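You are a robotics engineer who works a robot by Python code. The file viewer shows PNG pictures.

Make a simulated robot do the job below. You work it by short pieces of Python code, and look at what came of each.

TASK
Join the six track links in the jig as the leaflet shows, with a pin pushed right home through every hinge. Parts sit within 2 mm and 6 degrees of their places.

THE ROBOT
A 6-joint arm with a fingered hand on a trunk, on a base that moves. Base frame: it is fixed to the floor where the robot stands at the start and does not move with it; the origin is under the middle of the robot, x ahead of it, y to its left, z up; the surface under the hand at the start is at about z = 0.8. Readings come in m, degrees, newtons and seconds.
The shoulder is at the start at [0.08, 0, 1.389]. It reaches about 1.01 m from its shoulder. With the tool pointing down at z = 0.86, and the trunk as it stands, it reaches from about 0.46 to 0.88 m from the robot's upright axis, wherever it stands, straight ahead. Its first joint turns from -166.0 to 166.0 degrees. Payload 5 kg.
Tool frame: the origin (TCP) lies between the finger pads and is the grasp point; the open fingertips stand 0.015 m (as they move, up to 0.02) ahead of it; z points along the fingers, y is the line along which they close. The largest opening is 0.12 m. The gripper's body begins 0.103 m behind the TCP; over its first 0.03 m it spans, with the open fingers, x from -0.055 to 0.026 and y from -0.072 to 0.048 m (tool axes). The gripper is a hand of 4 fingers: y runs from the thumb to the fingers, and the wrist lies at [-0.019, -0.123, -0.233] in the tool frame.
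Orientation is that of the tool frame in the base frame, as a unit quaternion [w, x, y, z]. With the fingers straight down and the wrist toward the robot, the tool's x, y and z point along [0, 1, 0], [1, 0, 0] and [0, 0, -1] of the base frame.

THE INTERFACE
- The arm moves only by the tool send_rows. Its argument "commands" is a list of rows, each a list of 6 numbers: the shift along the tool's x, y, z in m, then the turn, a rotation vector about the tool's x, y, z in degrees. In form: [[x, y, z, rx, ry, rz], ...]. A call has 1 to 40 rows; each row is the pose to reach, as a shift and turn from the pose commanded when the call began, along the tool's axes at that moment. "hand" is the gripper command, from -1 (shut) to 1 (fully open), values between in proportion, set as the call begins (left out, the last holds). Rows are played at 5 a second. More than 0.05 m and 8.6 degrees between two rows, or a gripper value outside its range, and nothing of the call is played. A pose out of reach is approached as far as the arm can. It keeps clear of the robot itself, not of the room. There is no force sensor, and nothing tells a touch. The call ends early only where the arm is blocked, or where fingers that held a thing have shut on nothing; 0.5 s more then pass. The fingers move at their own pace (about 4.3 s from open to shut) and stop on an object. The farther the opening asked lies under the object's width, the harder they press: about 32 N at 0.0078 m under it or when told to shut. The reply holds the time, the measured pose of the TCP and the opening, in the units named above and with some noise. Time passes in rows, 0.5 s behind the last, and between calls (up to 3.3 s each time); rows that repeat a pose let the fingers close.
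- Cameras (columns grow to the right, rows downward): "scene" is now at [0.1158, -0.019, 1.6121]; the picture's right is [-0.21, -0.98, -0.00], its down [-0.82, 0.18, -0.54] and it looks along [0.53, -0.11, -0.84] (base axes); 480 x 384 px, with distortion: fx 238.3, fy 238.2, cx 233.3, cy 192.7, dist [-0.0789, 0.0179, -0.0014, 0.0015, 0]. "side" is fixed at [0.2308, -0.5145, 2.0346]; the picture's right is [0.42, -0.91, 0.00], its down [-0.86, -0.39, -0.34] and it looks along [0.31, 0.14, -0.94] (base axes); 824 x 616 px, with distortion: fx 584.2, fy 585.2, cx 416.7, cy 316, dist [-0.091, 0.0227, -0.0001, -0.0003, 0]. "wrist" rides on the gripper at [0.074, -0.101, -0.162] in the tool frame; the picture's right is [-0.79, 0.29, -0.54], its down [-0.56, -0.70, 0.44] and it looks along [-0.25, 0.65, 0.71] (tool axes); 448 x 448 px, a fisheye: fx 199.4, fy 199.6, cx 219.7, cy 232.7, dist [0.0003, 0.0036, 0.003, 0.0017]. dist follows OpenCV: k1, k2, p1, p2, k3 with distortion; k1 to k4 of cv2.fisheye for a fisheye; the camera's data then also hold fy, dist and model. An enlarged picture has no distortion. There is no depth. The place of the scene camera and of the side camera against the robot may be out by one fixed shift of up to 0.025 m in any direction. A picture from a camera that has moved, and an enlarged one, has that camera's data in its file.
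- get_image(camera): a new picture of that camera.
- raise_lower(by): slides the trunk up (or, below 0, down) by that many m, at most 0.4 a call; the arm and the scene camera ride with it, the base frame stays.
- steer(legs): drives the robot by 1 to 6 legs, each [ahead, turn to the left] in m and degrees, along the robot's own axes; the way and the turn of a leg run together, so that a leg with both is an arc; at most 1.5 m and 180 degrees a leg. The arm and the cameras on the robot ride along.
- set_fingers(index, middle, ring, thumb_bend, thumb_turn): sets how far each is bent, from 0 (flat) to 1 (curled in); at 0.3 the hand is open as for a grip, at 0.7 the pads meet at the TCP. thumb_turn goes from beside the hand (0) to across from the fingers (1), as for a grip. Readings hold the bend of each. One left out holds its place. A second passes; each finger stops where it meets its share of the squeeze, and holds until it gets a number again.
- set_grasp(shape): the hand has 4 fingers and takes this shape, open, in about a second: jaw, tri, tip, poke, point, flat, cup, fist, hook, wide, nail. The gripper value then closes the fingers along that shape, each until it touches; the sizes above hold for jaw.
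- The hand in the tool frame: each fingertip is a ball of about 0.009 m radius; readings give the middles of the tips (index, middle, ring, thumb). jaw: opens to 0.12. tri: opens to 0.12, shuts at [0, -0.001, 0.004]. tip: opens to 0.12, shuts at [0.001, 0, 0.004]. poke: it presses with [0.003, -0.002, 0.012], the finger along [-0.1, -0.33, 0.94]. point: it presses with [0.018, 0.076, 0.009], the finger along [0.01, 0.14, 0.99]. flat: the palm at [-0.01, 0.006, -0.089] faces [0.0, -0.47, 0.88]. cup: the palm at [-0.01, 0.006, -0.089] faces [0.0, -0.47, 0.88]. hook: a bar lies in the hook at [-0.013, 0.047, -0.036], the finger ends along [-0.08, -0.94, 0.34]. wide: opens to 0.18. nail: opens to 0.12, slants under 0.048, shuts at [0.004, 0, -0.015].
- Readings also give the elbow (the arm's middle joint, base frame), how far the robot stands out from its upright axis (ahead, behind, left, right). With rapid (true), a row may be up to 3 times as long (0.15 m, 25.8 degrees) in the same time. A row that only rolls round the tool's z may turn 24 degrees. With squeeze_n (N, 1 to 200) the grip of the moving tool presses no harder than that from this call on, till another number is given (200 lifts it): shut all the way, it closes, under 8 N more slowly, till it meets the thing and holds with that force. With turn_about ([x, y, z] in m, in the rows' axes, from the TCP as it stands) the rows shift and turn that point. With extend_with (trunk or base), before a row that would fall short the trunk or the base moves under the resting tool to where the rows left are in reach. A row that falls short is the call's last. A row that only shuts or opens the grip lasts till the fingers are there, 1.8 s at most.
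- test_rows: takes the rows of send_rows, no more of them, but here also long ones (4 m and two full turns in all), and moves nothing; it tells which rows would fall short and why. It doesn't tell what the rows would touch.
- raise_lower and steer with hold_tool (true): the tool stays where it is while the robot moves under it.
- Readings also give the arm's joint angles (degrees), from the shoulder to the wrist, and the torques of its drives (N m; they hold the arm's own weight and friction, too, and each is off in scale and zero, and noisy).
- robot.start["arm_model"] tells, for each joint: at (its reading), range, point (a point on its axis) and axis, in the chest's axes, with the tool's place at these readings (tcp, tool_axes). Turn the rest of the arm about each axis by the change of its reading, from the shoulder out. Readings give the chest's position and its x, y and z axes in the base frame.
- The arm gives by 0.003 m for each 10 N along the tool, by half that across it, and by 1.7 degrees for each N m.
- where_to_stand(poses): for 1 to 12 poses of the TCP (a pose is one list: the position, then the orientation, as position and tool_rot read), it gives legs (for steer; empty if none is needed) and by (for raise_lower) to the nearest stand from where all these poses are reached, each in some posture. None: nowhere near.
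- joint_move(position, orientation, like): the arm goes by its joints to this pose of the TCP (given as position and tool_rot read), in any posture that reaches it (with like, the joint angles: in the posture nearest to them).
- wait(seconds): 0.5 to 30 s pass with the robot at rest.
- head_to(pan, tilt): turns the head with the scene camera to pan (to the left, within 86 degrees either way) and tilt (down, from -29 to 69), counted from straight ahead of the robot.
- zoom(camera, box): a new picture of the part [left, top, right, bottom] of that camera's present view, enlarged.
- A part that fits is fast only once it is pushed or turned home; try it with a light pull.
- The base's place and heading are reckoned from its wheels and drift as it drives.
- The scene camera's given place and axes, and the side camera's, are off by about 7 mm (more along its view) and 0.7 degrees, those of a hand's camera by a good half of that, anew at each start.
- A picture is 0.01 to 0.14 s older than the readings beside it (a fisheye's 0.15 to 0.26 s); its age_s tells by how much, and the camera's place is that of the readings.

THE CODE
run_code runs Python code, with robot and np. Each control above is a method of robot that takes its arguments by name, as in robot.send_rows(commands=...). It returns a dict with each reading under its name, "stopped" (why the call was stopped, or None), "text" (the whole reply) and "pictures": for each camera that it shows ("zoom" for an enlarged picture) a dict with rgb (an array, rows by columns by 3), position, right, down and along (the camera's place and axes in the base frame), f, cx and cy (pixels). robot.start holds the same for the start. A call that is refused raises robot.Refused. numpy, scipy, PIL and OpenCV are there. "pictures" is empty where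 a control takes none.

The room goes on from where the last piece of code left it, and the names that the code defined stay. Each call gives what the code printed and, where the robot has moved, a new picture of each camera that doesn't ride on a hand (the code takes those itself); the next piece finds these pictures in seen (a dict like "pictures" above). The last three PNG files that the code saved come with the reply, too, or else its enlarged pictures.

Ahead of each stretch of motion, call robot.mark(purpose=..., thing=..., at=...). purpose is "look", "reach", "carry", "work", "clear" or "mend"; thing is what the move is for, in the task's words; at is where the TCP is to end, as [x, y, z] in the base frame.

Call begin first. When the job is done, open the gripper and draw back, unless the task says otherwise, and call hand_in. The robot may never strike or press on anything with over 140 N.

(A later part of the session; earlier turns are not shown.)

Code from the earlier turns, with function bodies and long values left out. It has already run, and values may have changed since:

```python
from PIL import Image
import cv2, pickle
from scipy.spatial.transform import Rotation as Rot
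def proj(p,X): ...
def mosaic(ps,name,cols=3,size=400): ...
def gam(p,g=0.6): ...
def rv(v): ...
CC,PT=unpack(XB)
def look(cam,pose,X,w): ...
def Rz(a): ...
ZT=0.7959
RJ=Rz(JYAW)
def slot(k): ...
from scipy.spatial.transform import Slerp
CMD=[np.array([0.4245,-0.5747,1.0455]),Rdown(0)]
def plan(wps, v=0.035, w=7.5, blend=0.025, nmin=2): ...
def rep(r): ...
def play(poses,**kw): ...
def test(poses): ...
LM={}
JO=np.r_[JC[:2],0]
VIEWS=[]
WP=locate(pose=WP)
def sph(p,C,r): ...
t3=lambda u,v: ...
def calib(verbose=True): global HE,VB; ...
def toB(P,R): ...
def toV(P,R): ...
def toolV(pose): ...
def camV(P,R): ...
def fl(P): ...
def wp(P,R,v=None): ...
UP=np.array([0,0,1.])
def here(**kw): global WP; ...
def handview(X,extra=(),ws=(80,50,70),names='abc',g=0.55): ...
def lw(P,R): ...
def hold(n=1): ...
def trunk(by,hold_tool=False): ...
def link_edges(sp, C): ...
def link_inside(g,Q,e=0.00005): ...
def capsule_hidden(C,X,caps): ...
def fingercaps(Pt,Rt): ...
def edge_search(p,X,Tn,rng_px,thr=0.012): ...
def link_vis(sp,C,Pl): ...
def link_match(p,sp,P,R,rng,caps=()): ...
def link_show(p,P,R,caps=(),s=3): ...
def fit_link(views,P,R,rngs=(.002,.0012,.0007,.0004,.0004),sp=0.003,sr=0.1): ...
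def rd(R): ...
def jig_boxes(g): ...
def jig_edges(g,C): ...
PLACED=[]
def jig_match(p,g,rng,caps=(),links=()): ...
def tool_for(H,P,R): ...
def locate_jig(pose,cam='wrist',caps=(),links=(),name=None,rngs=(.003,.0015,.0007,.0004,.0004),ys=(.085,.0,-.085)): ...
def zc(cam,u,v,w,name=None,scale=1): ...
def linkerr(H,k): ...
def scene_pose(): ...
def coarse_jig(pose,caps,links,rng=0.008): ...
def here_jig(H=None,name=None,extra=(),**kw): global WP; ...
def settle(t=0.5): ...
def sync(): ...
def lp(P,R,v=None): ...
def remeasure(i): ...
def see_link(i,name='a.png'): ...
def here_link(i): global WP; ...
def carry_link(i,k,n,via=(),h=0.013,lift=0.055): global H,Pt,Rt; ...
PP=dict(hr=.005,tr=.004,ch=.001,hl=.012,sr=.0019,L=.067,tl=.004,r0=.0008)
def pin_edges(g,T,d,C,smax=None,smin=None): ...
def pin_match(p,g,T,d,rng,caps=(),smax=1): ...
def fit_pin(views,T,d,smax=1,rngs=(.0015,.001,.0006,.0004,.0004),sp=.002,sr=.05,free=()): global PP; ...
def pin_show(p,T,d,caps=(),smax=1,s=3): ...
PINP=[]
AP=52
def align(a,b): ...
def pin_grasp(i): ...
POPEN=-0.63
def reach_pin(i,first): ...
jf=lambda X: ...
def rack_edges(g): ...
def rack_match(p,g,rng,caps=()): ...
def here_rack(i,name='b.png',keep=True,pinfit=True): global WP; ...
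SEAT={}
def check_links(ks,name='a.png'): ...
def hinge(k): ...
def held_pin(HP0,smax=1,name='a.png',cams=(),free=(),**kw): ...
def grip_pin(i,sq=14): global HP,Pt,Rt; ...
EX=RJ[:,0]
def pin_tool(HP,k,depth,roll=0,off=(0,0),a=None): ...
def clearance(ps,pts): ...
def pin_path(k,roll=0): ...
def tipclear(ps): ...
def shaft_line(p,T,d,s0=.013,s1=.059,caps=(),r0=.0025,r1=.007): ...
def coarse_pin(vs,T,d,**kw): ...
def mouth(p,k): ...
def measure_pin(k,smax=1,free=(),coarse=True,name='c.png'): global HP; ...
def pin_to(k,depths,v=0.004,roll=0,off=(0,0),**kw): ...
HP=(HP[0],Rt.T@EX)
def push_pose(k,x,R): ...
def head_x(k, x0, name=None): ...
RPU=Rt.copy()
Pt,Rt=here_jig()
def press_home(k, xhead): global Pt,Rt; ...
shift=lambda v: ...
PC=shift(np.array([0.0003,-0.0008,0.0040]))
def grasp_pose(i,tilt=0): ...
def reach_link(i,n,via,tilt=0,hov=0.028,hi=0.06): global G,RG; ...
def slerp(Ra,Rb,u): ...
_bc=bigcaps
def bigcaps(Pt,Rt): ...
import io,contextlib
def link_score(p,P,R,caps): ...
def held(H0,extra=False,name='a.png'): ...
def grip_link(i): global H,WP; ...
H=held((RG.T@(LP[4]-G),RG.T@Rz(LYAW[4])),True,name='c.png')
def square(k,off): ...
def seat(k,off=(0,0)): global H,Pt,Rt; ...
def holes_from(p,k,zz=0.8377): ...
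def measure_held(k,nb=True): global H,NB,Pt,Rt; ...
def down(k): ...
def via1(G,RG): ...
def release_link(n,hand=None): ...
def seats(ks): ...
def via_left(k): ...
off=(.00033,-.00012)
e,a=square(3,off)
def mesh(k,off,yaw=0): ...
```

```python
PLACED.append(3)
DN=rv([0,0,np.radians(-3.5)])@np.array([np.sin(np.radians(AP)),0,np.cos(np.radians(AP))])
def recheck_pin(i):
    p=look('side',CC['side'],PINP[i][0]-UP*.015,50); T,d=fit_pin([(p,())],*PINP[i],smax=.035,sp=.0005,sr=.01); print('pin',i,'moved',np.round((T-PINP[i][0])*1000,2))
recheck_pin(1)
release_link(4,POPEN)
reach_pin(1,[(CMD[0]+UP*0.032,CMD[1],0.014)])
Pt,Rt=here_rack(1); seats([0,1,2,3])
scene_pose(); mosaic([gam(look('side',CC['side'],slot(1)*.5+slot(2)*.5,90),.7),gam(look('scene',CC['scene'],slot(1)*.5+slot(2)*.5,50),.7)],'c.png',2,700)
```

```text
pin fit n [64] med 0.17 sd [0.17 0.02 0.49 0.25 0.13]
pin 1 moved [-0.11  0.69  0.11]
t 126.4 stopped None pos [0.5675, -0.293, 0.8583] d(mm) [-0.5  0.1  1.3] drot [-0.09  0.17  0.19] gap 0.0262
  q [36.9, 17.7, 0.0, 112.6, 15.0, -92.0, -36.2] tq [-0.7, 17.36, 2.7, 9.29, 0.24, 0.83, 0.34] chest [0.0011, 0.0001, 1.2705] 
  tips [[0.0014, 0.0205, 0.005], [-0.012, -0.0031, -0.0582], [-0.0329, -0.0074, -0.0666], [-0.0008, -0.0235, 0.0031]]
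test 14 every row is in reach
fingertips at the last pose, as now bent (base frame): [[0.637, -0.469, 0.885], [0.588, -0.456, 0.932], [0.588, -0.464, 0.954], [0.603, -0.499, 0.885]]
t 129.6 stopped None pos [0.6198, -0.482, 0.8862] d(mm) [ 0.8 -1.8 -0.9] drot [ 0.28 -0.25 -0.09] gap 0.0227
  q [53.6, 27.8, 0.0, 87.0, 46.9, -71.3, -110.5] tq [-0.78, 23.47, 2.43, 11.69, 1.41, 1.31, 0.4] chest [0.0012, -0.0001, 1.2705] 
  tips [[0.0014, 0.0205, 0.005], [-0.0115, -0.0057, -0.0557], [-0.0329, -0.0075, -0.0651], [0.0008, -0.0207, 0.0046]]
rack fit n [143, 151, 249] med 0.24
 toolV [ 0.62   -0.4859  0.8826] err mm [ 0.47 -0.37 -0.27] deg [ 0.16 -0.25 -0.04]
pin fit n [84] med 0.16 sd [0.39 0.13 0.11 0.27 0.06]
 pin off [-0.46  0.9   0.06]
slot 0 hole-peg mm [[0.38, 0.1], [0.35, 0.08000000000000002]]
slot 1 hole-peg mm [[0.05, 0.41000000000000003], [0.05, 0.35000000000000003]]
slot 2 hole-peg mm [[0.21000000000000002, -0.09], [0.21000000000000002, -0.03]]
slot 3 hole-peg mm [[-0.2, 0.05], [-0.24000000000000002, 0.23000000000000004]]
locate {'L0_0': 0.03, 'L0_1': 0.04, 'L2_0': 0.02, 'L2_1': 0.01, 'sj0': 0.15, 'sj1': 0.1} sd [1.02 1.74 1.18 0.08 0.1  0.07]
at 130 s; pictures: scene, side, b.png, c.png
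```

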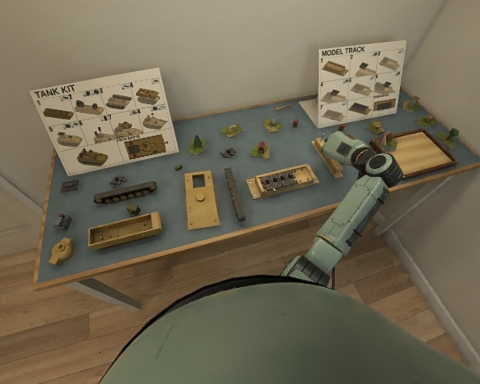

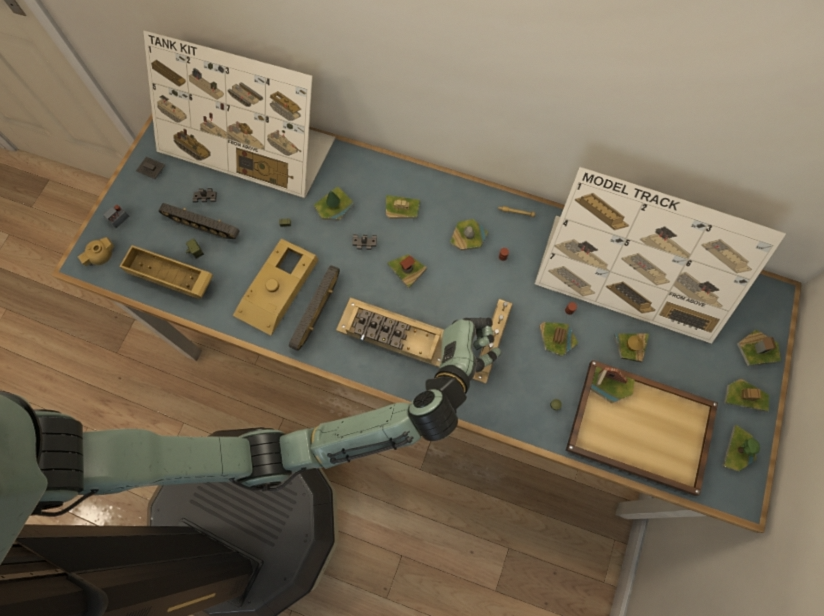

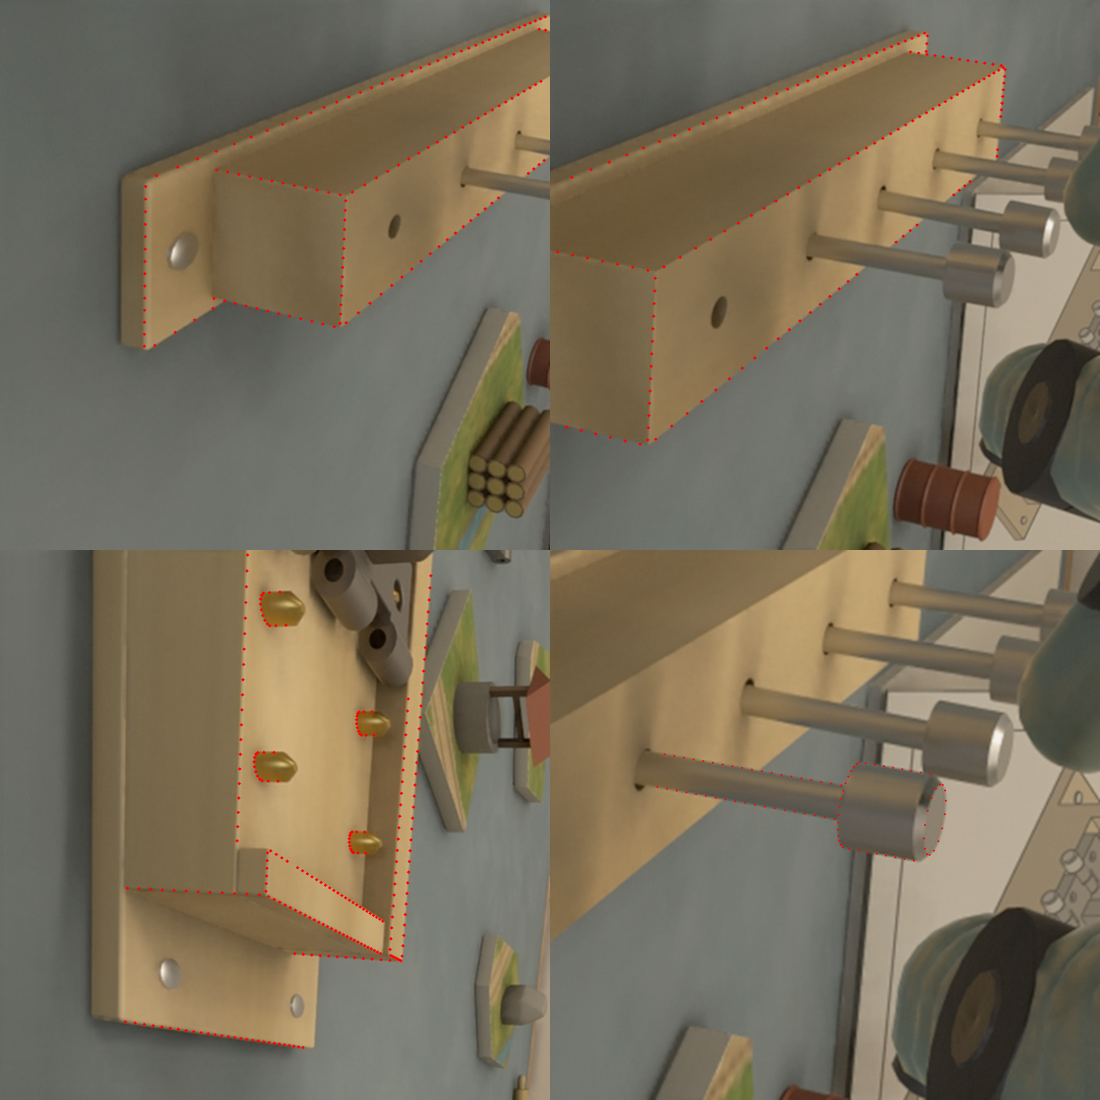

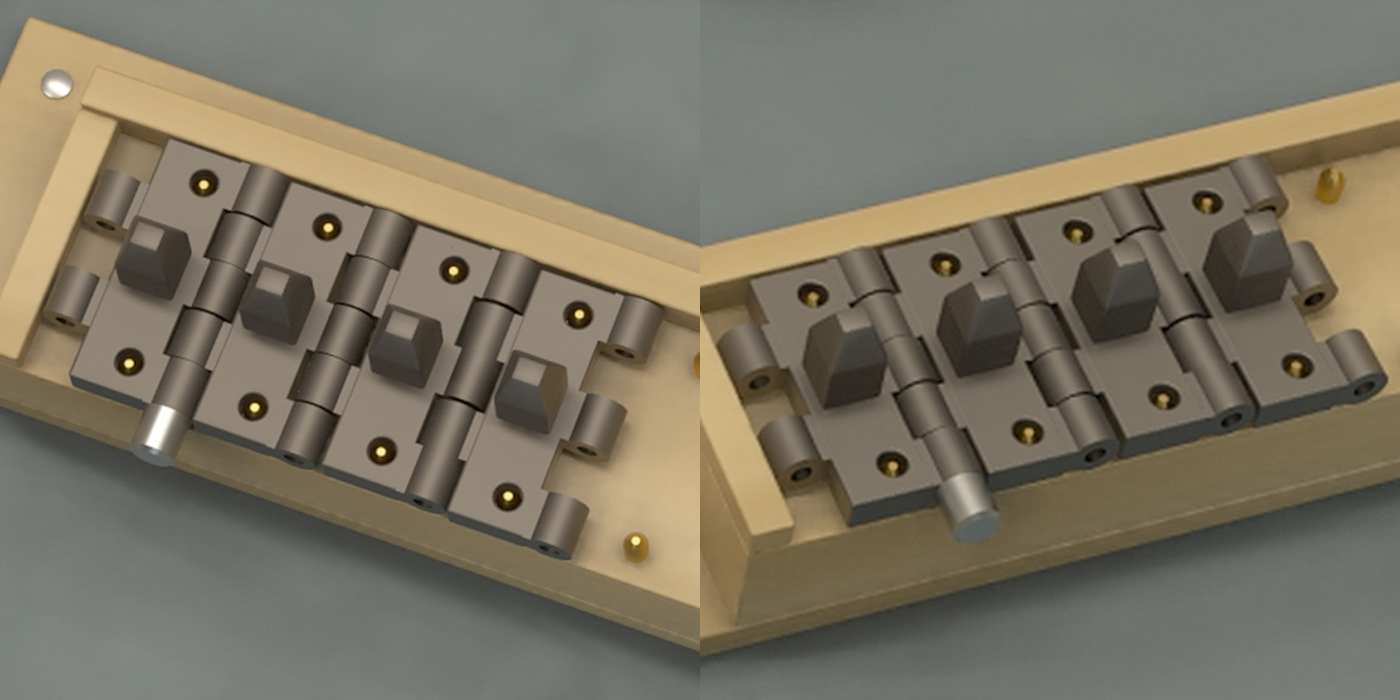

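```python
def update_pin(i,sideview=None):
    Pt,Rt=toolV(WP); vs=[(look('wrist',WP,PINP[i][0]-UP*.012,56),fingercaps(Pt,Rt))]+([(sideview,())] if sideview is not None else [])
    T,d=fit_pin(vs,*PINP[i],smax=.035,sp=.00025 if sideview is None else .001,sr=.007); print('pin moved',np.round((T-PINP[i][0])*1000,2)); PINP[i]=(T,d)
update_pin(1)
def scene_pose():
    CC['scene']=locate_jig(SCP,'scene',bigcaps(*toolV(WP)),rngs=(.0015,.0008,.0005,.0005)); return CC['scene']
SCP=CC['scene']
def pin_path(k,start,roll=0):
    G,RG=pin_tool(HP,k,-0.006,roll); P0_,R0_=toV(*start); sl=Slerp([0,1],Rot.from_matrix([R0_,RG])); tp_=HP[0]+HP[1]*PP['L']
    a=jf(P0_+R0_@tp_); e=jf(G+RG@tp_)
    b=np.array([min(a[0]-0.05,-0.02)-max(0,a[0])*0.15,a[1]+0.02,ZT+0.08+max(0,a[0])*0.15]); c=np.array([-0.075,e[1]-0.04,ZT+0.058]); w=[]
    for u in np.linspace(0,1,17)[1:]:
        X=JO+RJ@((1-u)**3*a+3*u*(1-u)**2*b+3*u*u*(1-u)*c+u**3*e); R=sl(u).as_matrix(); w.append(wp(X-R@tp_,R))
    return w
def grip_pin(i,sq=14):
    global HP,Pt,Rt
    sync(); G,RG=pin_grasp(i); LM.pop('P%d'%i,None)
    play(plan([lp(G,RG,0.007)])); r=play(hold(),hand=-1,squeeze_n=sq)
    Pt,Rt=here_rack(i,keep=False,pinfit=False); T,d=PINP[i]
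    HP=held_pin((Rt.T@(T-Pt),Rt.T@d),smax=.035,sp=.0004,sr=.01)
    assert 0.0025<r['finger_gap']<0.011 and np.linalg.norm(HP[0]+HP[1]*.005-PC)<0.0035
def carry_pin(k):
    global HP,Pt,Rt
    HP=(HP[0]+HP[1]*.005-DN*.005,DN); st=(CMD[0]+UP*0.042,CMD[1])
    ps=plan([st+(0.010,)]+pin_path(k,st),w=7.0); r=test(ps); assert 'every row' in r['text'] and tipclear(ps)>0.008
    robot.mark(purpose='carry',thing='pin %d'%(k+1),at=fl(ps[-1][0]))
    play(ps); settle(); Pt,Rt=here_jig(); scene_pose(); return measure_pin(k)
grip_pin(1); vs=carry_pin(1)
```

```text
pin fit n [84] med 0.15 sd [0.38 0.13 0.11 0.3  0.06]
pin moved [-0.39  0.88  0.05]
t 131.5 stopped None pos [0.6172, -0.4801, 0.8706] d(mm) [-0.9 -1.1  1.2] drot [ 0.17  0.14 -0.11] gap 0.0227
  q [53.5, 26.9, 0.0, 85.9, 46.8, -70.0, -112.2] tq [-0.66, 22.97, 2.51, 11.31, 1.54, 1.16, 0.35] chest [0.0011, -0.0001, 1.2705] 
  tips [[0.0014, 0.0205, 0.005], [-0.0115, -0.0057, -0.0557], [-0.0329, -0.0075, -0.0651], [0.0008, -0.0207, 0.0046]]
t 133.0 stopped None pos [0.6173, -0.4799, 0.8705] d(mm) [-0.8 -0.9  1.1] drot [ 0.17  0.14 -0.11] gap 0.0047
  q [53.5, 26.9, 0.0, 85.9, 46.8, -70.0, -112.2] tq [-0.54, 23.04, 2.61, 11.45, 1.36, 1.31, 0.31] chest [0.0012, 0.0, 1.2705] 
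  tips [[0.0026, 0.012, 0.005], [-0.0123, -0.0036, -0.0623], [-0.0331, -0.0084, -0.0709], [0.0005, -0.0116, 0.0028]]
rack fit n [159, 155, 245] med 0.26
 toolV [ 0.6186 -0.4843  0.865 ] err mm [-0.1  -0.03 -0.2 ] deg [ 0.26  0.09 -0.05]
pin fit n [49] med 0.16 sd [0.56 0.19 0.14 0.66 0.14]
pin in hand: pinch pt [0.02 0.08 3.97] dir [ 0.7672 -0.0627  0.6383] change [-0.01  0.8  -0.61] [ 0.6  -0.84 -0.81]
test 27 every row is in reach
fingertips at the last pose, as now bent (base frame): [[0.473, -0.27, 0.841], [0.419, -0.256, 0.884], [0.397, -0.253, 0.878], [0.468, -0.247, 0.84]]
tip clearance 0.0082
t 138.9 stopped None pos [0.4677, -0.2588, 0.842] d(mm) [ 0.9 -1.1 -0. ] drot [ 0.22  0.17 -0.  ] gap 0.0044
  q [32.4, -11.4, 0.0, 133.8, -12.9, -73.0, 66.6] tq [-0.85, 7.82, 2.54, 11.02, -0.44, 1.81, 0.22] chest [0.0012, 0.0001, 1.2705] 
  tips [[0.0034, 0.0107, 0.0043], [-0.012, -0.0017, -0.0689], [-0.0332, -0.0041, -0.0778], [0.0002, -0.0108, 0.0033]]
coarse [24.1529  0.0004 -0.0003]
jig fit n 553 med 0.27 sd [0.16 0.12 0.15 0.02 0.04 0.02]
 toolV [ 0.4697 -0.2623  0.8386] err mm [ 0.8  -0.48  0.51] deg [ 0.1   0.27 -0.12]
jig fit n 568 med 0.26 sd [0.68 0.44 0.49 0.03 0.05 0.02]
  line [ 2.3 -4.3] 2.06
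  line [ 1.1 -3.1] 9.38
  line [ 0.2 -3.7] 3.44
pin fit n [51, 104, 37] med 0.44 sd [0.04 0.04 0.13 0.16 0.07]
in hand [0.91 1.19 4.03] [ 0.7516 -0.1255  0.6476] turn [ 2.65 -2.68 -3.59]
tip vs mouth [-4.82  2.86 -2.07] head [-69.55  -2.07   1.25]
mouth [(array([-0.34,  0.15,  2.11]), array([-0.  , -0.87,  0.5 ])), (array([-0.31, -0.01,  2.11]), array([-0.  , -0.98, -0.18])), (array([-0.24,  0.09,  2.09]), array([-0.  , -0.91,  0.41]))]
at 139 s; pictures: scene, side, b.png, a.png, c.png
```

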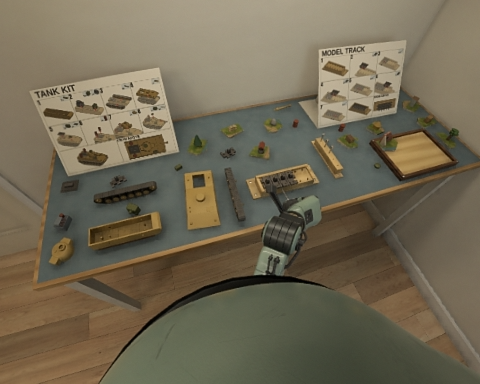

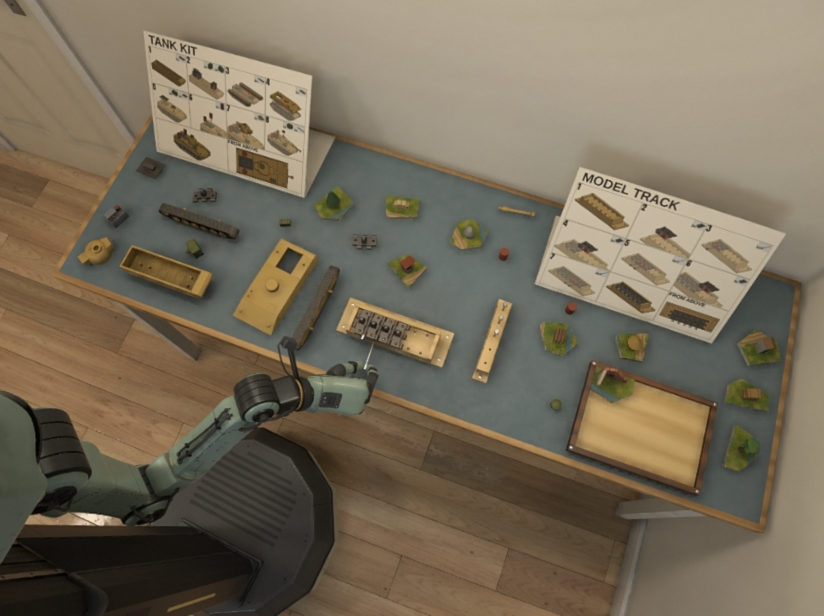

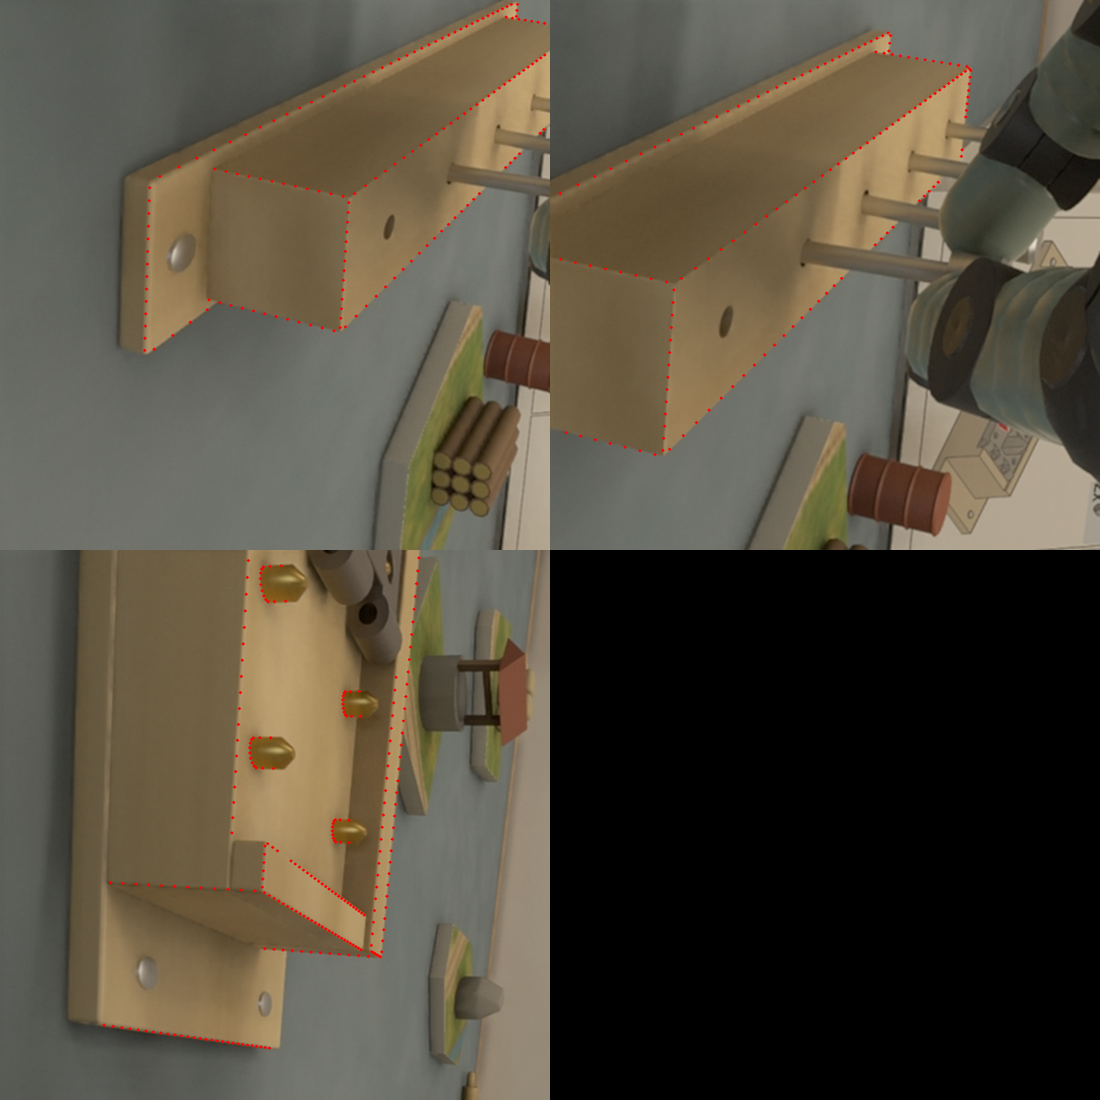

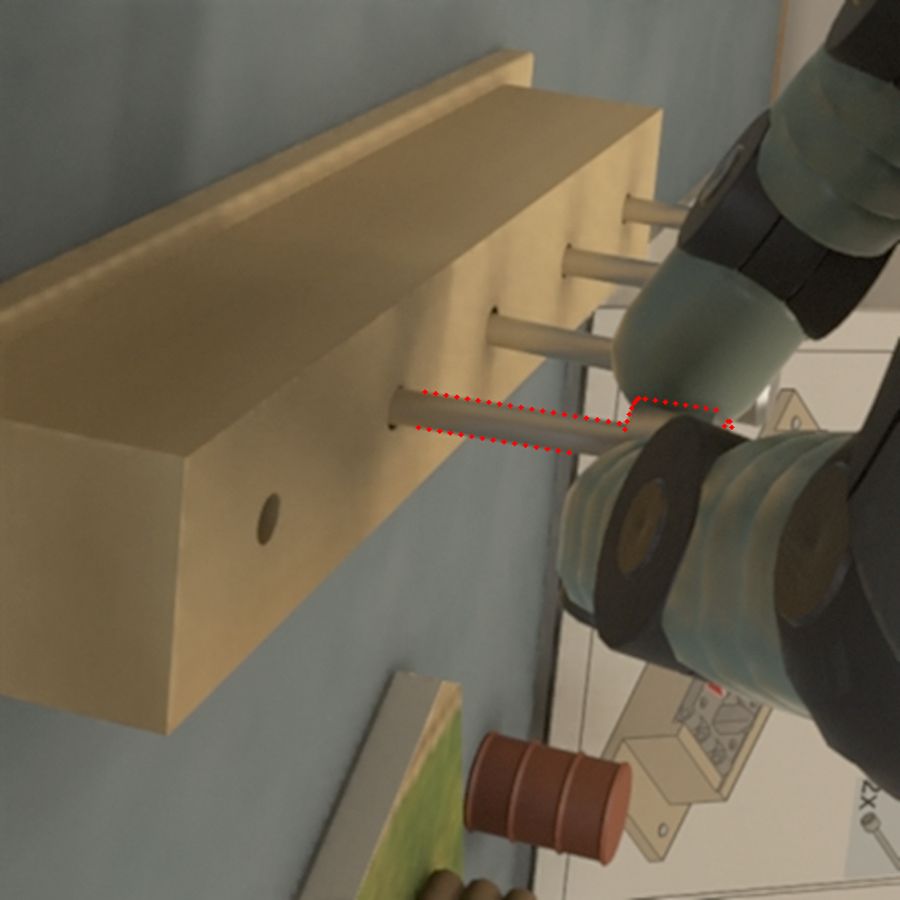

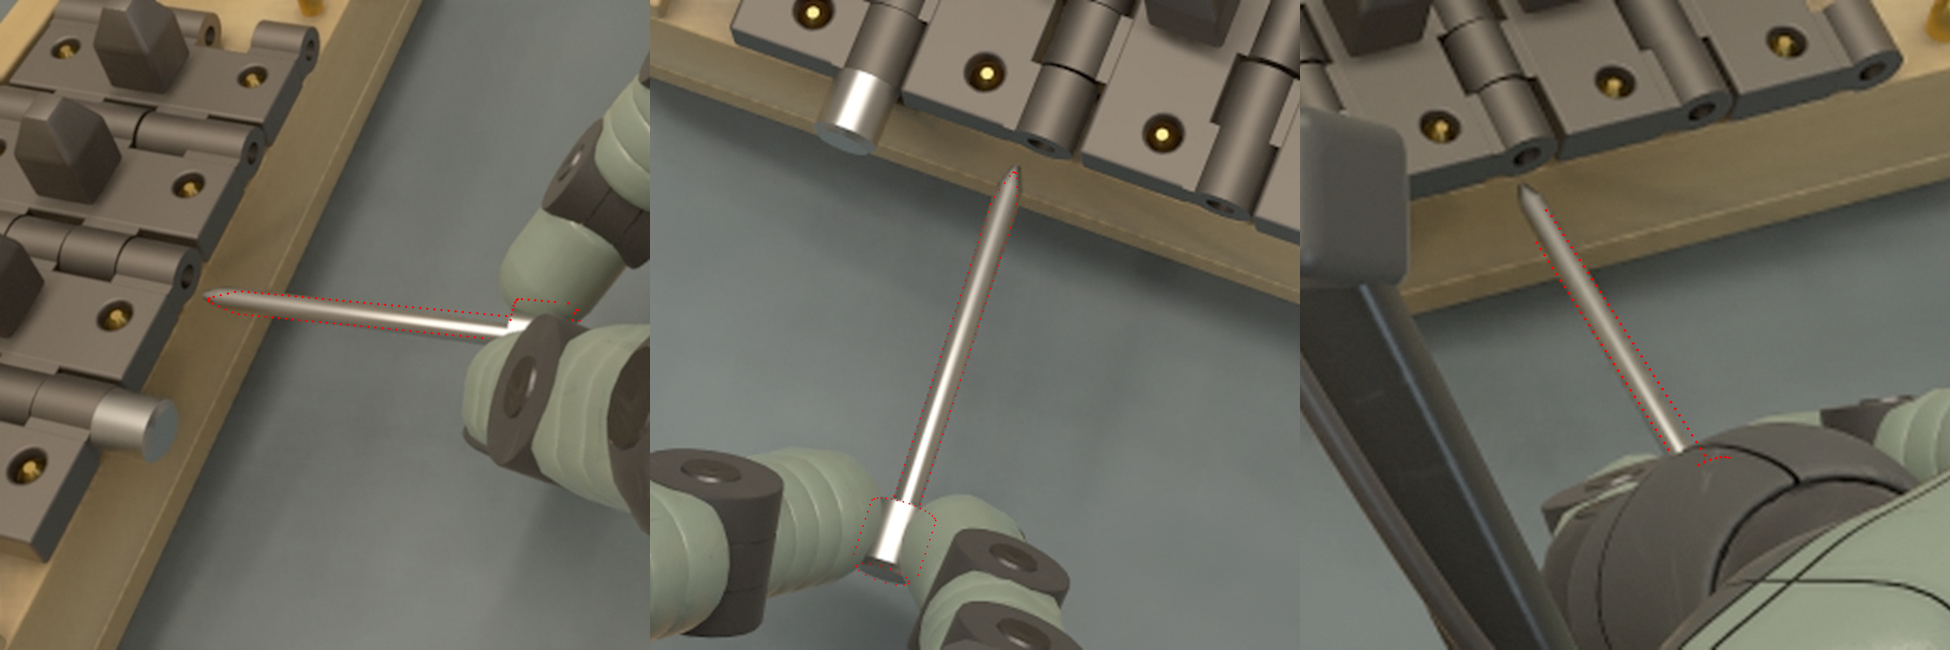

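```python
def strip(p,T,d):
    e2=np.cross(d,p['position']-T); e2/=np.linalg.norm(e2); ss=np.arange(-.003,.070,.00005); oo=np.arange(-.0065,.0065,.00005)
    uv=proj(p,(T+ss[None,:,None]*d+oo[:,None,None]*e2).reshape(-1,3)).astype(np.float32).reshape(len(oo),len(ss),2)
    im=gam(cv2.remap(p['rgb'].astype('uint8'),uv[...,0],uv[...,1],cv2.INTER_CUBIC),.75).copy()
    for sg in(-1,1): im[int(round(130+sg*PP['sr']/.00005)),260:1260:8]=(255,0,0); im[int(round(130+sg*99)),80:260:6]=(255,0,0)
    im[30:230:6,260]=(255,0,0); im[120:140,1360]=(255,0,0); im[130,1350:1380]=(255,0,0); return im
def measure_pin(k,smax=1,coarse=True,name='c.png',r0=.002):
    global HP
    Pt,Rt=toolV(WP); T,d=Pt+Rt@HP[0],Rt@HP[1]; caps=_bc(Pt,Rt)[:8]+[(WP[0],WP[0]-WP[1][:,2]*.02,.018,.018)]
    vs=[(look('wrist',WP,T+d*.04,92),fingercaps(Pt,Rt)),(look('side',CC['side'],T+d*.04,60),()),(look('scene',CC['scene'],T+d*.04,36),caps)]
    if coarse:
        T,d=coarse_pin(vs[1:],T,d,s1=min(.059,smax),r0=r0); T,d=coarse_pin(vs,T,d,s1=min(.059,smax),r0=.0006,r1=.0008)
    T,d=fit_pin(vs,T,d,smax=smax,rngs=(.0005,.0004,.0003))
    Image.fromarray(np.vstack([strip(p,T,d) for p,c in vs])).save(name)
    HPn=(Rt.T@(T-Pt),Rt.T@d); print('in hand',np.round((HPn[0]+HPn[1]*.005)*1000,2),HPn[1],'turn',rd(align(HP[1],HPn[1]))); HP=HPn
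    print('tip vs mouth',np.round(RJ.T@(T+d*PP['L']-hinge(k))*1000,2),'head',np.round(RJ.T@(T-hinge(k))*1000,2))
    if smax==1: print('mouth',[mouth(p,k)[0] for p,c in vs])
    return vs
HP=(np.array([0.0005,0.0005,0.004])-DN*.005,DN); vs=measure_pin(1)
```

```text
line [ 0.6 -3.5] 8.18
  line [-0.6 -4.4] 3.44
  line [0.1 0.3] 1.96
  line [0.2 0. ] 9.04
  line [0. 0.] 3.73
pin fit n [55, 105, 58] med 0.43 sd [0.05 0.04 0.11 0.14 0.06]
in hand [-0.72  0.81  6.05] [ 0.7905 -0.1171  0.6012] turn [ 2.48  0.79 -3.1 ]
tip vs mouth [-4.74  2.73 -1.03] head [-69.59  -1.64  -1.65]
mouth [array([-0.35,  0.16,  2.11]), array([-0.31, -0.  ,  2.13]), array([-0.36,  0.08,  2.1 ])]
at 139 s; pictures: c.png
```

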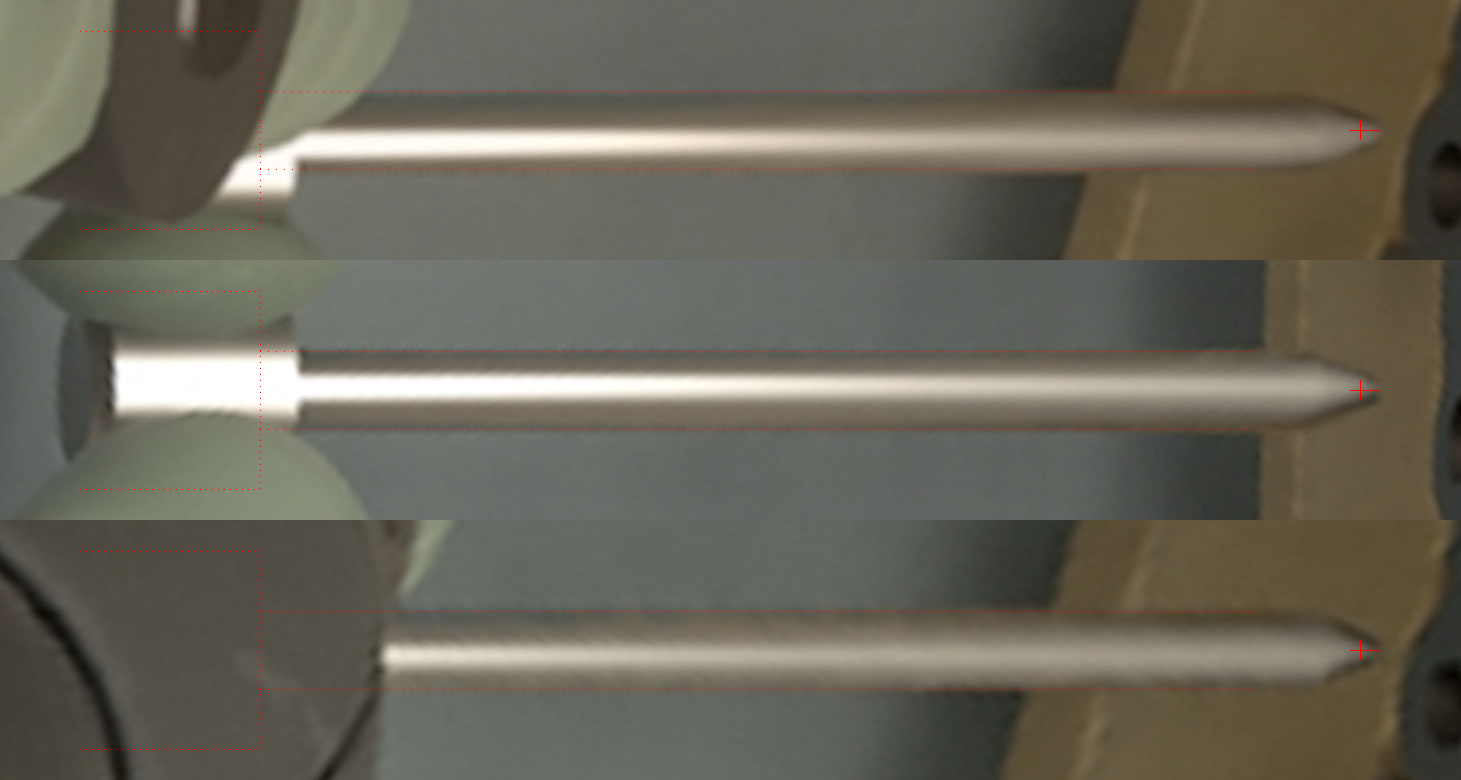

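```python
HP=(HP[0]+HP[1]*0.001,HP[1])
robot.mark(purpose='work',thing='pin 2',at=fl(toB(*pin_tool(HP,1,0.041))[0]))
pin_to(1,[-0.003,-0.001],0.003,off=(.0003,0))
Pt,Rt=here_jig(); vs=measure_pin(1,r0=.0015)
```

```text
t 140.5 stopped None pos [0.4683, -0.2554, 0.843] d(mm) [-1.1  0.2 -0.7] drot [ 0.03  0.04 -0.14] gap 0.0044
  q [28.4, -10.8, 0.0, 133.8, -19.3, -75.8, 72.8] tq [-0.99, 8.42, 2.41, 11.16, -0.64, 1.68, 0.24] chest [0.001, 0.0001, 1.2705] 
  tips [[0.0034, 0.0107, 0.0043], [-0.012, -0.0017, -0.0689], [-0.0332, -0.0041, -0.0778], [0.0002, -0.0108, 0.0033]]
coarse [23.8763  0.0004  0.0004]
jig fit n 545 med 0.29 sd [0.18 0.11 0.15 0.02 0.05 0.02]
 toolV [ 0.4716 -0.2594  0.8404] err mm [0.12 0.4  0.72] deg [-0.1   0.39 -0.21]
  line [-0.1  0. ] 7.9
  line [ 0.5 -0.2] 3.55
  line [-0.1  0.1] 2.3
  line [-0.1  0. ] 7.96
  line [-0.1  0.1] 3.75
pin fit n [66, 110, 54] med 0.25 sd [0.03 0.03 0.08 0.1  0.06]
in hand [-0.17  0.74  6.15] [ 0.7904 -0.117   0.6013] turn [-0.01 -0.01  0.01]
tip vs mouth [-2.12  1.12  0.31] head [-67.12   1.24   0.47]
mouth [array([-0.31,  0.2 ,  2.11]), array([-0.39, -0.05,  2.1 ]), array([-0.3 ,  0.1 ,  2.09])]
at 141 s; pictures: scene, side, c.png
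```

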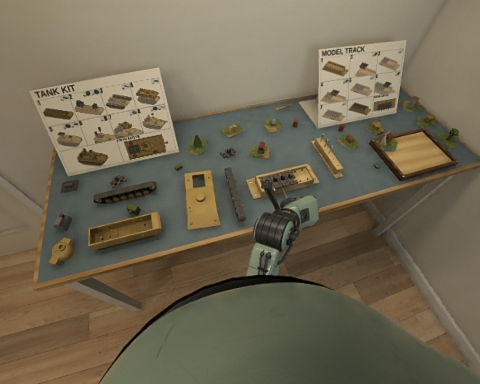

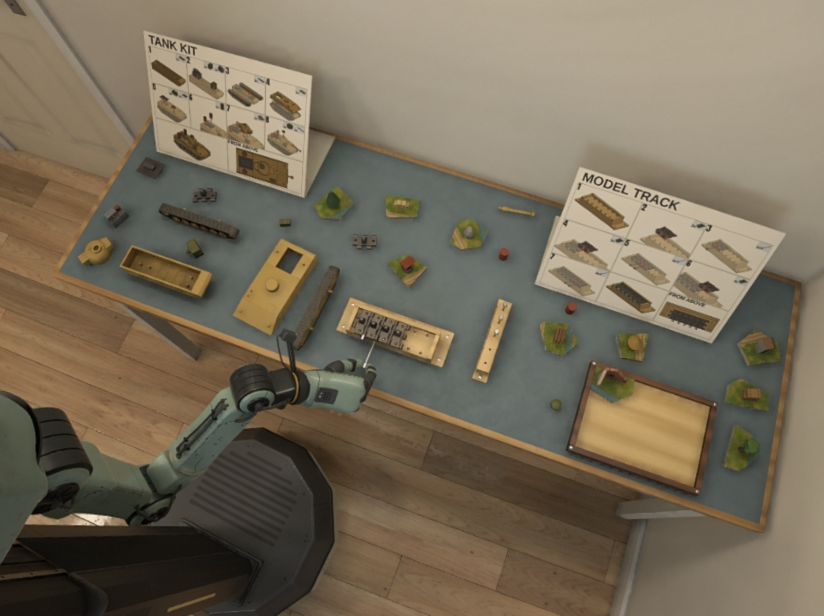

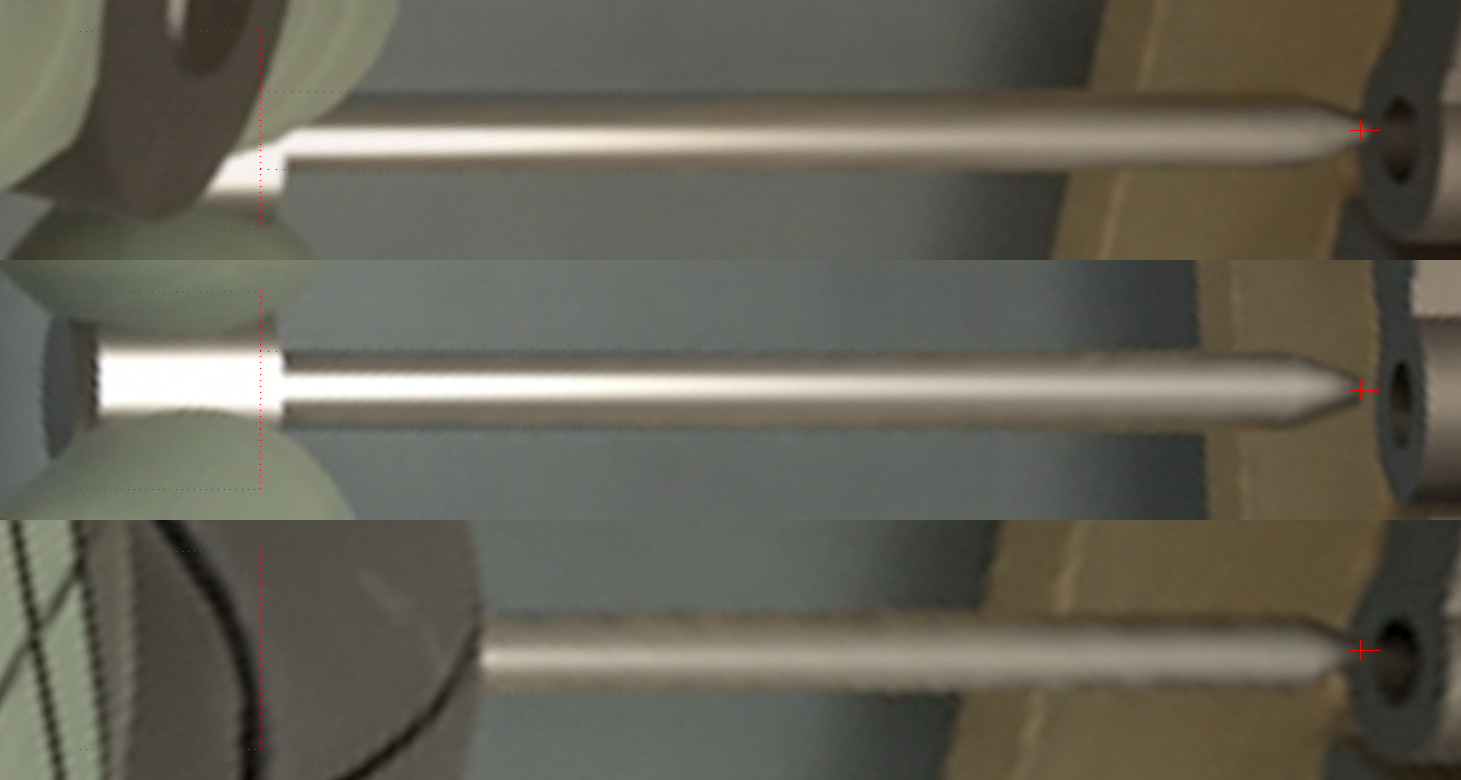

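```python
def pin_state(k):
    Pt,Rt=toolV(WP); T,d=Pt+Rt@HP[0],Rt@HP[1]; return RJ.T@(T+d*PP['L']-hinge(k)),RJ.T@(T-hinge(k))
def insert_pin(k,oy):
    global Pt,Rt,HP,RPU
    pin_to(k,[0.0,0.005],0.0025,off=(oy,-.0001)); Pt,Rt=here_jig(); VIEWS.pop(); measure_pin(k,smax=.058,r0=.0012)
    t,hd=pin_state(k); assert t[0]>0.0032 and np.abs(t[1:]).max()<0.0011 and np.abs(hd[1:]).max()<0.002
    c=RJ@[0,oy*.5-hd[1],-.0001-hd[2]]
    play(plan([(CMD[0]+EX*0.008+c,CMD[1],0.004),(CMD[0]+EX*(0.040-t[0])+c,CMD[1],0.005)])); settle()
    Pt,Rt=here_jig(); VIEWS.pop(); sync(); RPU=Rt.copy(); u,p=head_x(k,0)
    mosaic([gam(look('side',CC['side'],hinge(k)-EX*.008,60),.7),gam(look('wrist',WP,hinge(k)-EX*.006,76),.7)],'a.png',2,650); return u
u=insert_pin(1,.0003)
```

```text
t 142.0 stopped None pos [0.475, -0.256, 0.8442] d(mm) [-1.5 -0.   1.1] drot [-0.28  0.27 -0.28] gap 0.0044
  q [27.8, -9.9, 0.0, 132.9, -19.8, -75.9, 73.2] tq [-1.31, 8.29, 2.78, 10.97, -0.64, 1.65, 0.24] chest [0.0011, 0.0001, 1.2705] 
  tips [[0.0034, 0.0107, 0.0043], [-0.012, -0.0017, -0.0689], [-0.0332, -0.0041, -0.0778], [0.0002, -0.0108, 0.0033]]
coarse [23.903   0.0004 -0.0003]
jig fit n 542 med 0.27 sd [0.17 0.1  0.14 0.02 0.05 0.02]
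 toolV [ 0.4787 -0.2602  0.8397] err mm [0.06 0.04 0.56] deg [-0.29  0.44 -0.32]
  line [-0.1 -0.1] 6.39
  line [ 0.1 -0.2] 3.16
  line [0.1 0.1] 2.31
  line [0. 0.] 6.42
  line [0. 0.] 3.2
pin fit n [52, 97, 41] med 0.28 sd [0.04 0.04 0.11 0.17 0.08]
in hand [-0.04  0.7   6.26] [ 0.7925 -0.1185  0.5982] turn [ 0.07  0.21 -0.05]
tip vs mouth [ 5.08 -0.08 -0.12] head [-59.92  -0.06  -0.28]
t 144.9 stopped None pos [0.5123, -0.2525, 0.8432] d(mm) [ 1.   0.5 -0.1] drot [-0.28  0.27 -0.28] gap 0.0044
  q [24.3, -5.4, 0.0, 128.7, -22.3, -77.2, 76.0] tq [-0.67, 9.77, 2.67, 11.44, -0.66, 1.78, 0.19] chest [0.0013, 0.0001, 1.2705] 
  tips [[0.0034, 0.0107, 0.0043], [-0.012, -0.0017, -0.0689], [-0.0332, -0.0041, -0.0778], [0.0018, -0.0105, 0.0042]]
coarse [23.5236  0.0004 -0.0003]
jig fit n 566 med 0.36 sd [0.18 0.09 0.12 0.02 0.05 0.01]
 toolV [ 0.5144 -0.2578  0.8397] err mm [ 0.88 -0.36  0.39] deg [-0.31  0.4  -0.23]
hinge 1 head underside at -13.80 mm (pair -13.95)
at 145 s; pictures: scene, side, c.png, a.png
```

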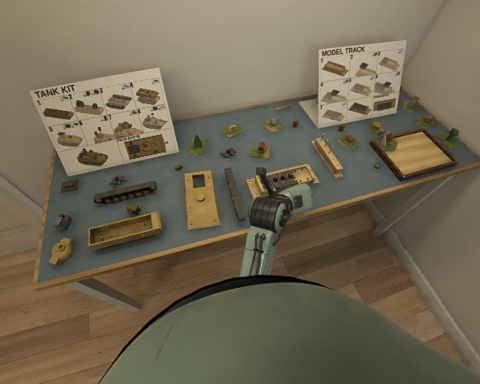

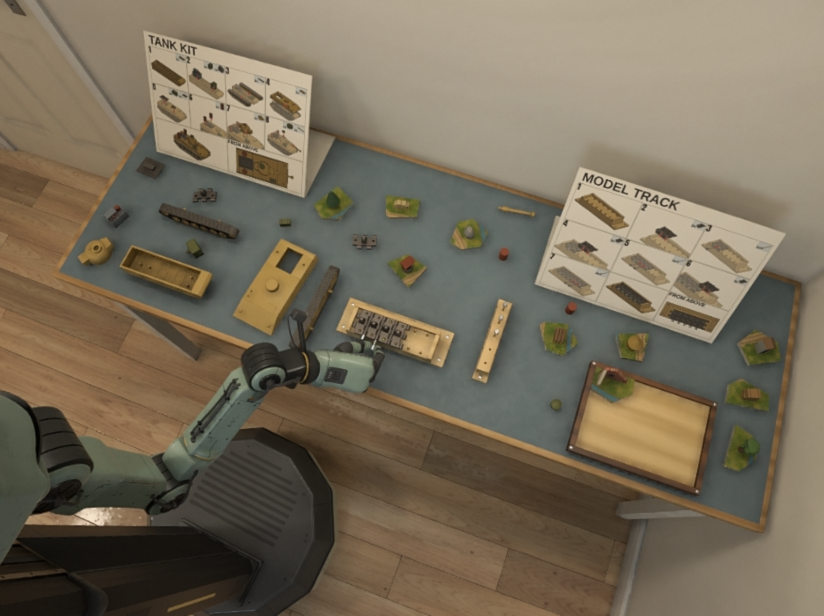

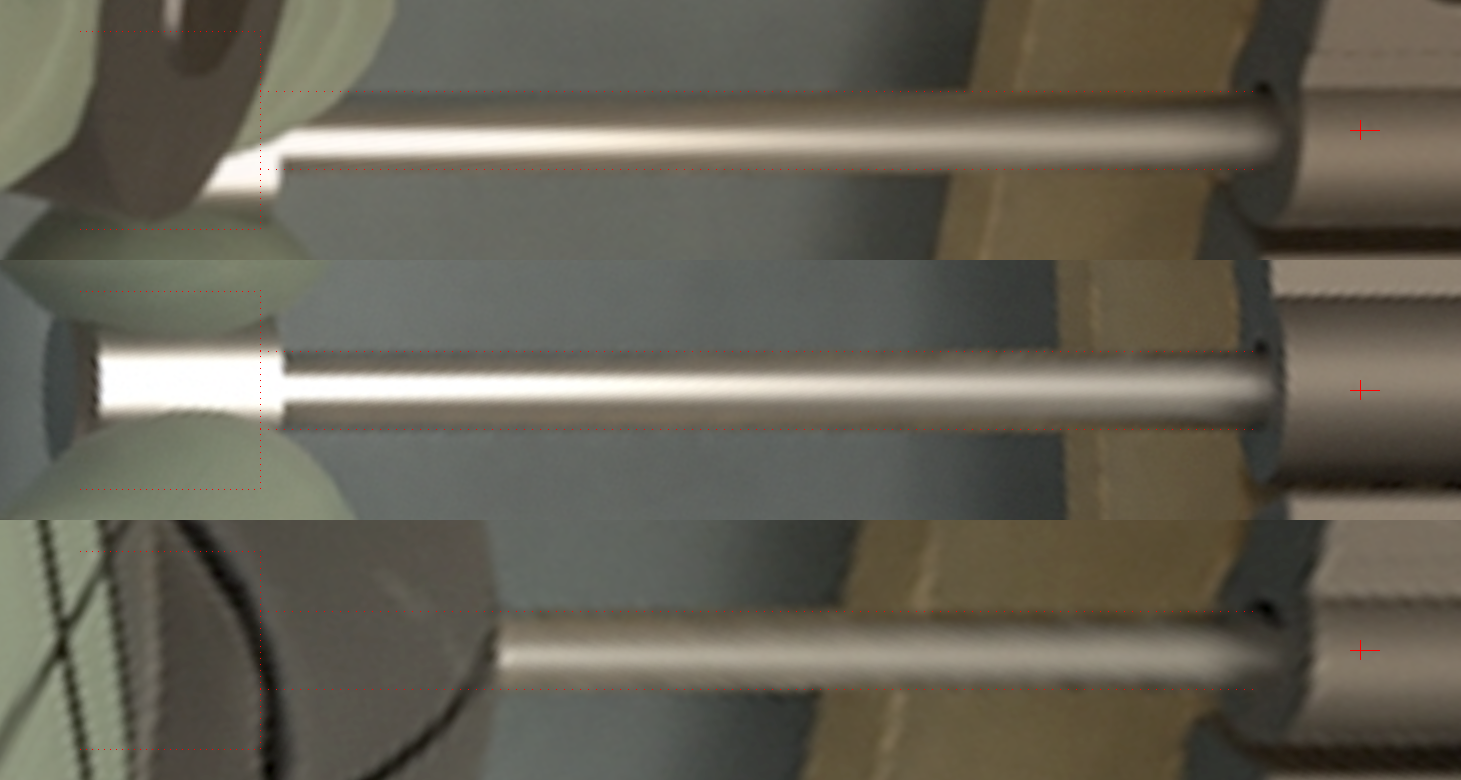

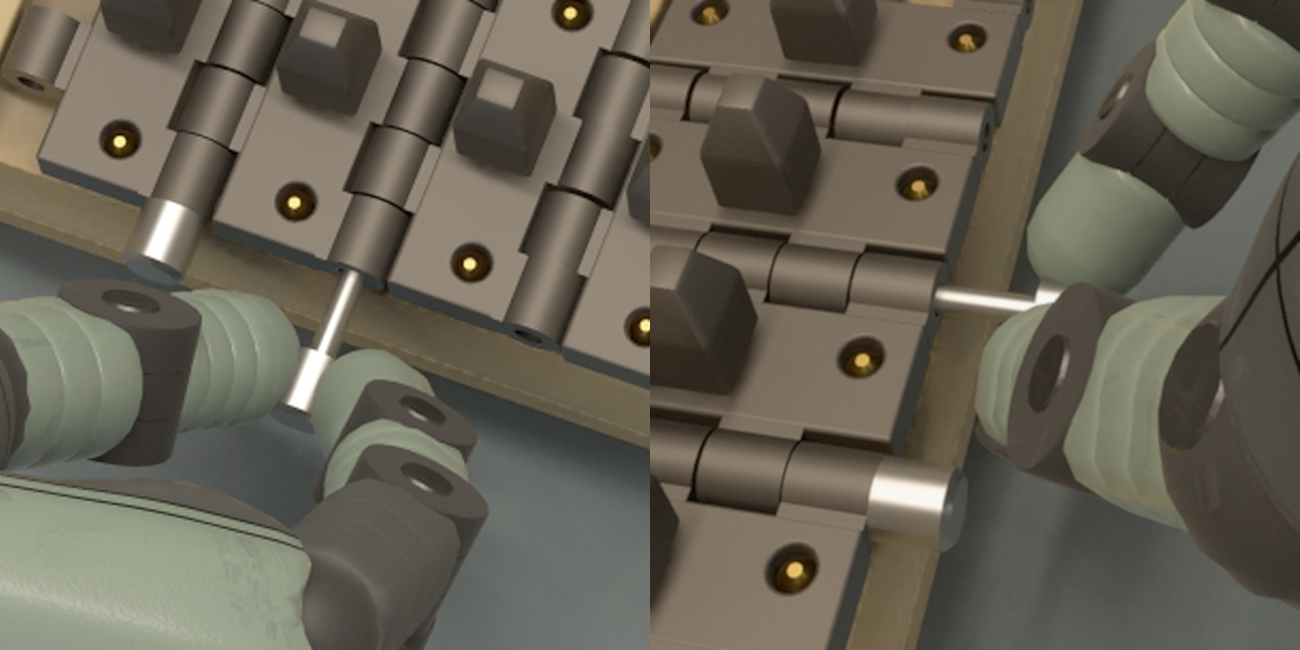

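```python
u=press_home(1,u)
```

```text
t 146.9 stopped None pos [0.512, -0.2527, 0.8433] d(mm) [0.7 0.3 0. ] drot [-0.14  0.16 -0.35] gap 0.0134
  q [24.3, -5.5, 0.0, 128.7, -22.3, -77.2, 76.0] tq [-1.0, 10.24, 2.56, 11.03, -0.65, 1.64, 0.15] chest [0.0011, 0.0, 1.2705] 
  tips [[0.0024, 0.0162, 0.0047], [-0.0103, -0.0027, -0.0615], [-0.0325, -0.0069, -0.0694], [0.0005, -0.0173, 0.0038]]
t 148.0 stopped None pos [0.4956, -0.2567, 0.8403] d(mm) [ 1.  -0.6 -0. ] drot [-0.03  0.16 -0.32] gap 0.0133
  q [26.2, -7.6, 0.0, 130.3, -20.9, -76.1, 74.7] tq [-1.48, 8.81, 2.58, 11.44, -0.71, 1.78, 0.21] chest [0.0011, 0.0, 1.2705] 
  tips [[0.0024, 0.0162, 0.0047], [-0.0105, -0.0039, -0.0555], [-0.0327, -0.0085, -0.0658], [0.0, -0.0168, 0.0042]]
t 151.1 stopped None pos [0.5146, -0.2547, 0.8418] d(mm) [-2.7 -0.5  1.4] drot [-0.14  0.38 -0.35] gap 0.0
  q [24.1, -4.9, 0.0, 127.8, -22.5, -77.0, 76.3] tq [-2.3, 11.48, 2.67, 11.21, 0.08, 2.25, 0.32] chest [-0.0002, -0.0019, 1.2708] 
  tips [[0.0028, 0.0078, 0.0061], [-0.0108, -0.0039, -0.0606], [-0.0329, -0.0078, -0.0695], [-0.0005, -0.0073, 0.0025]]
hinge 1 head underside at 0.65 mm (pair 0.60)
at 151 s; pictures: scene, side, c.png
```

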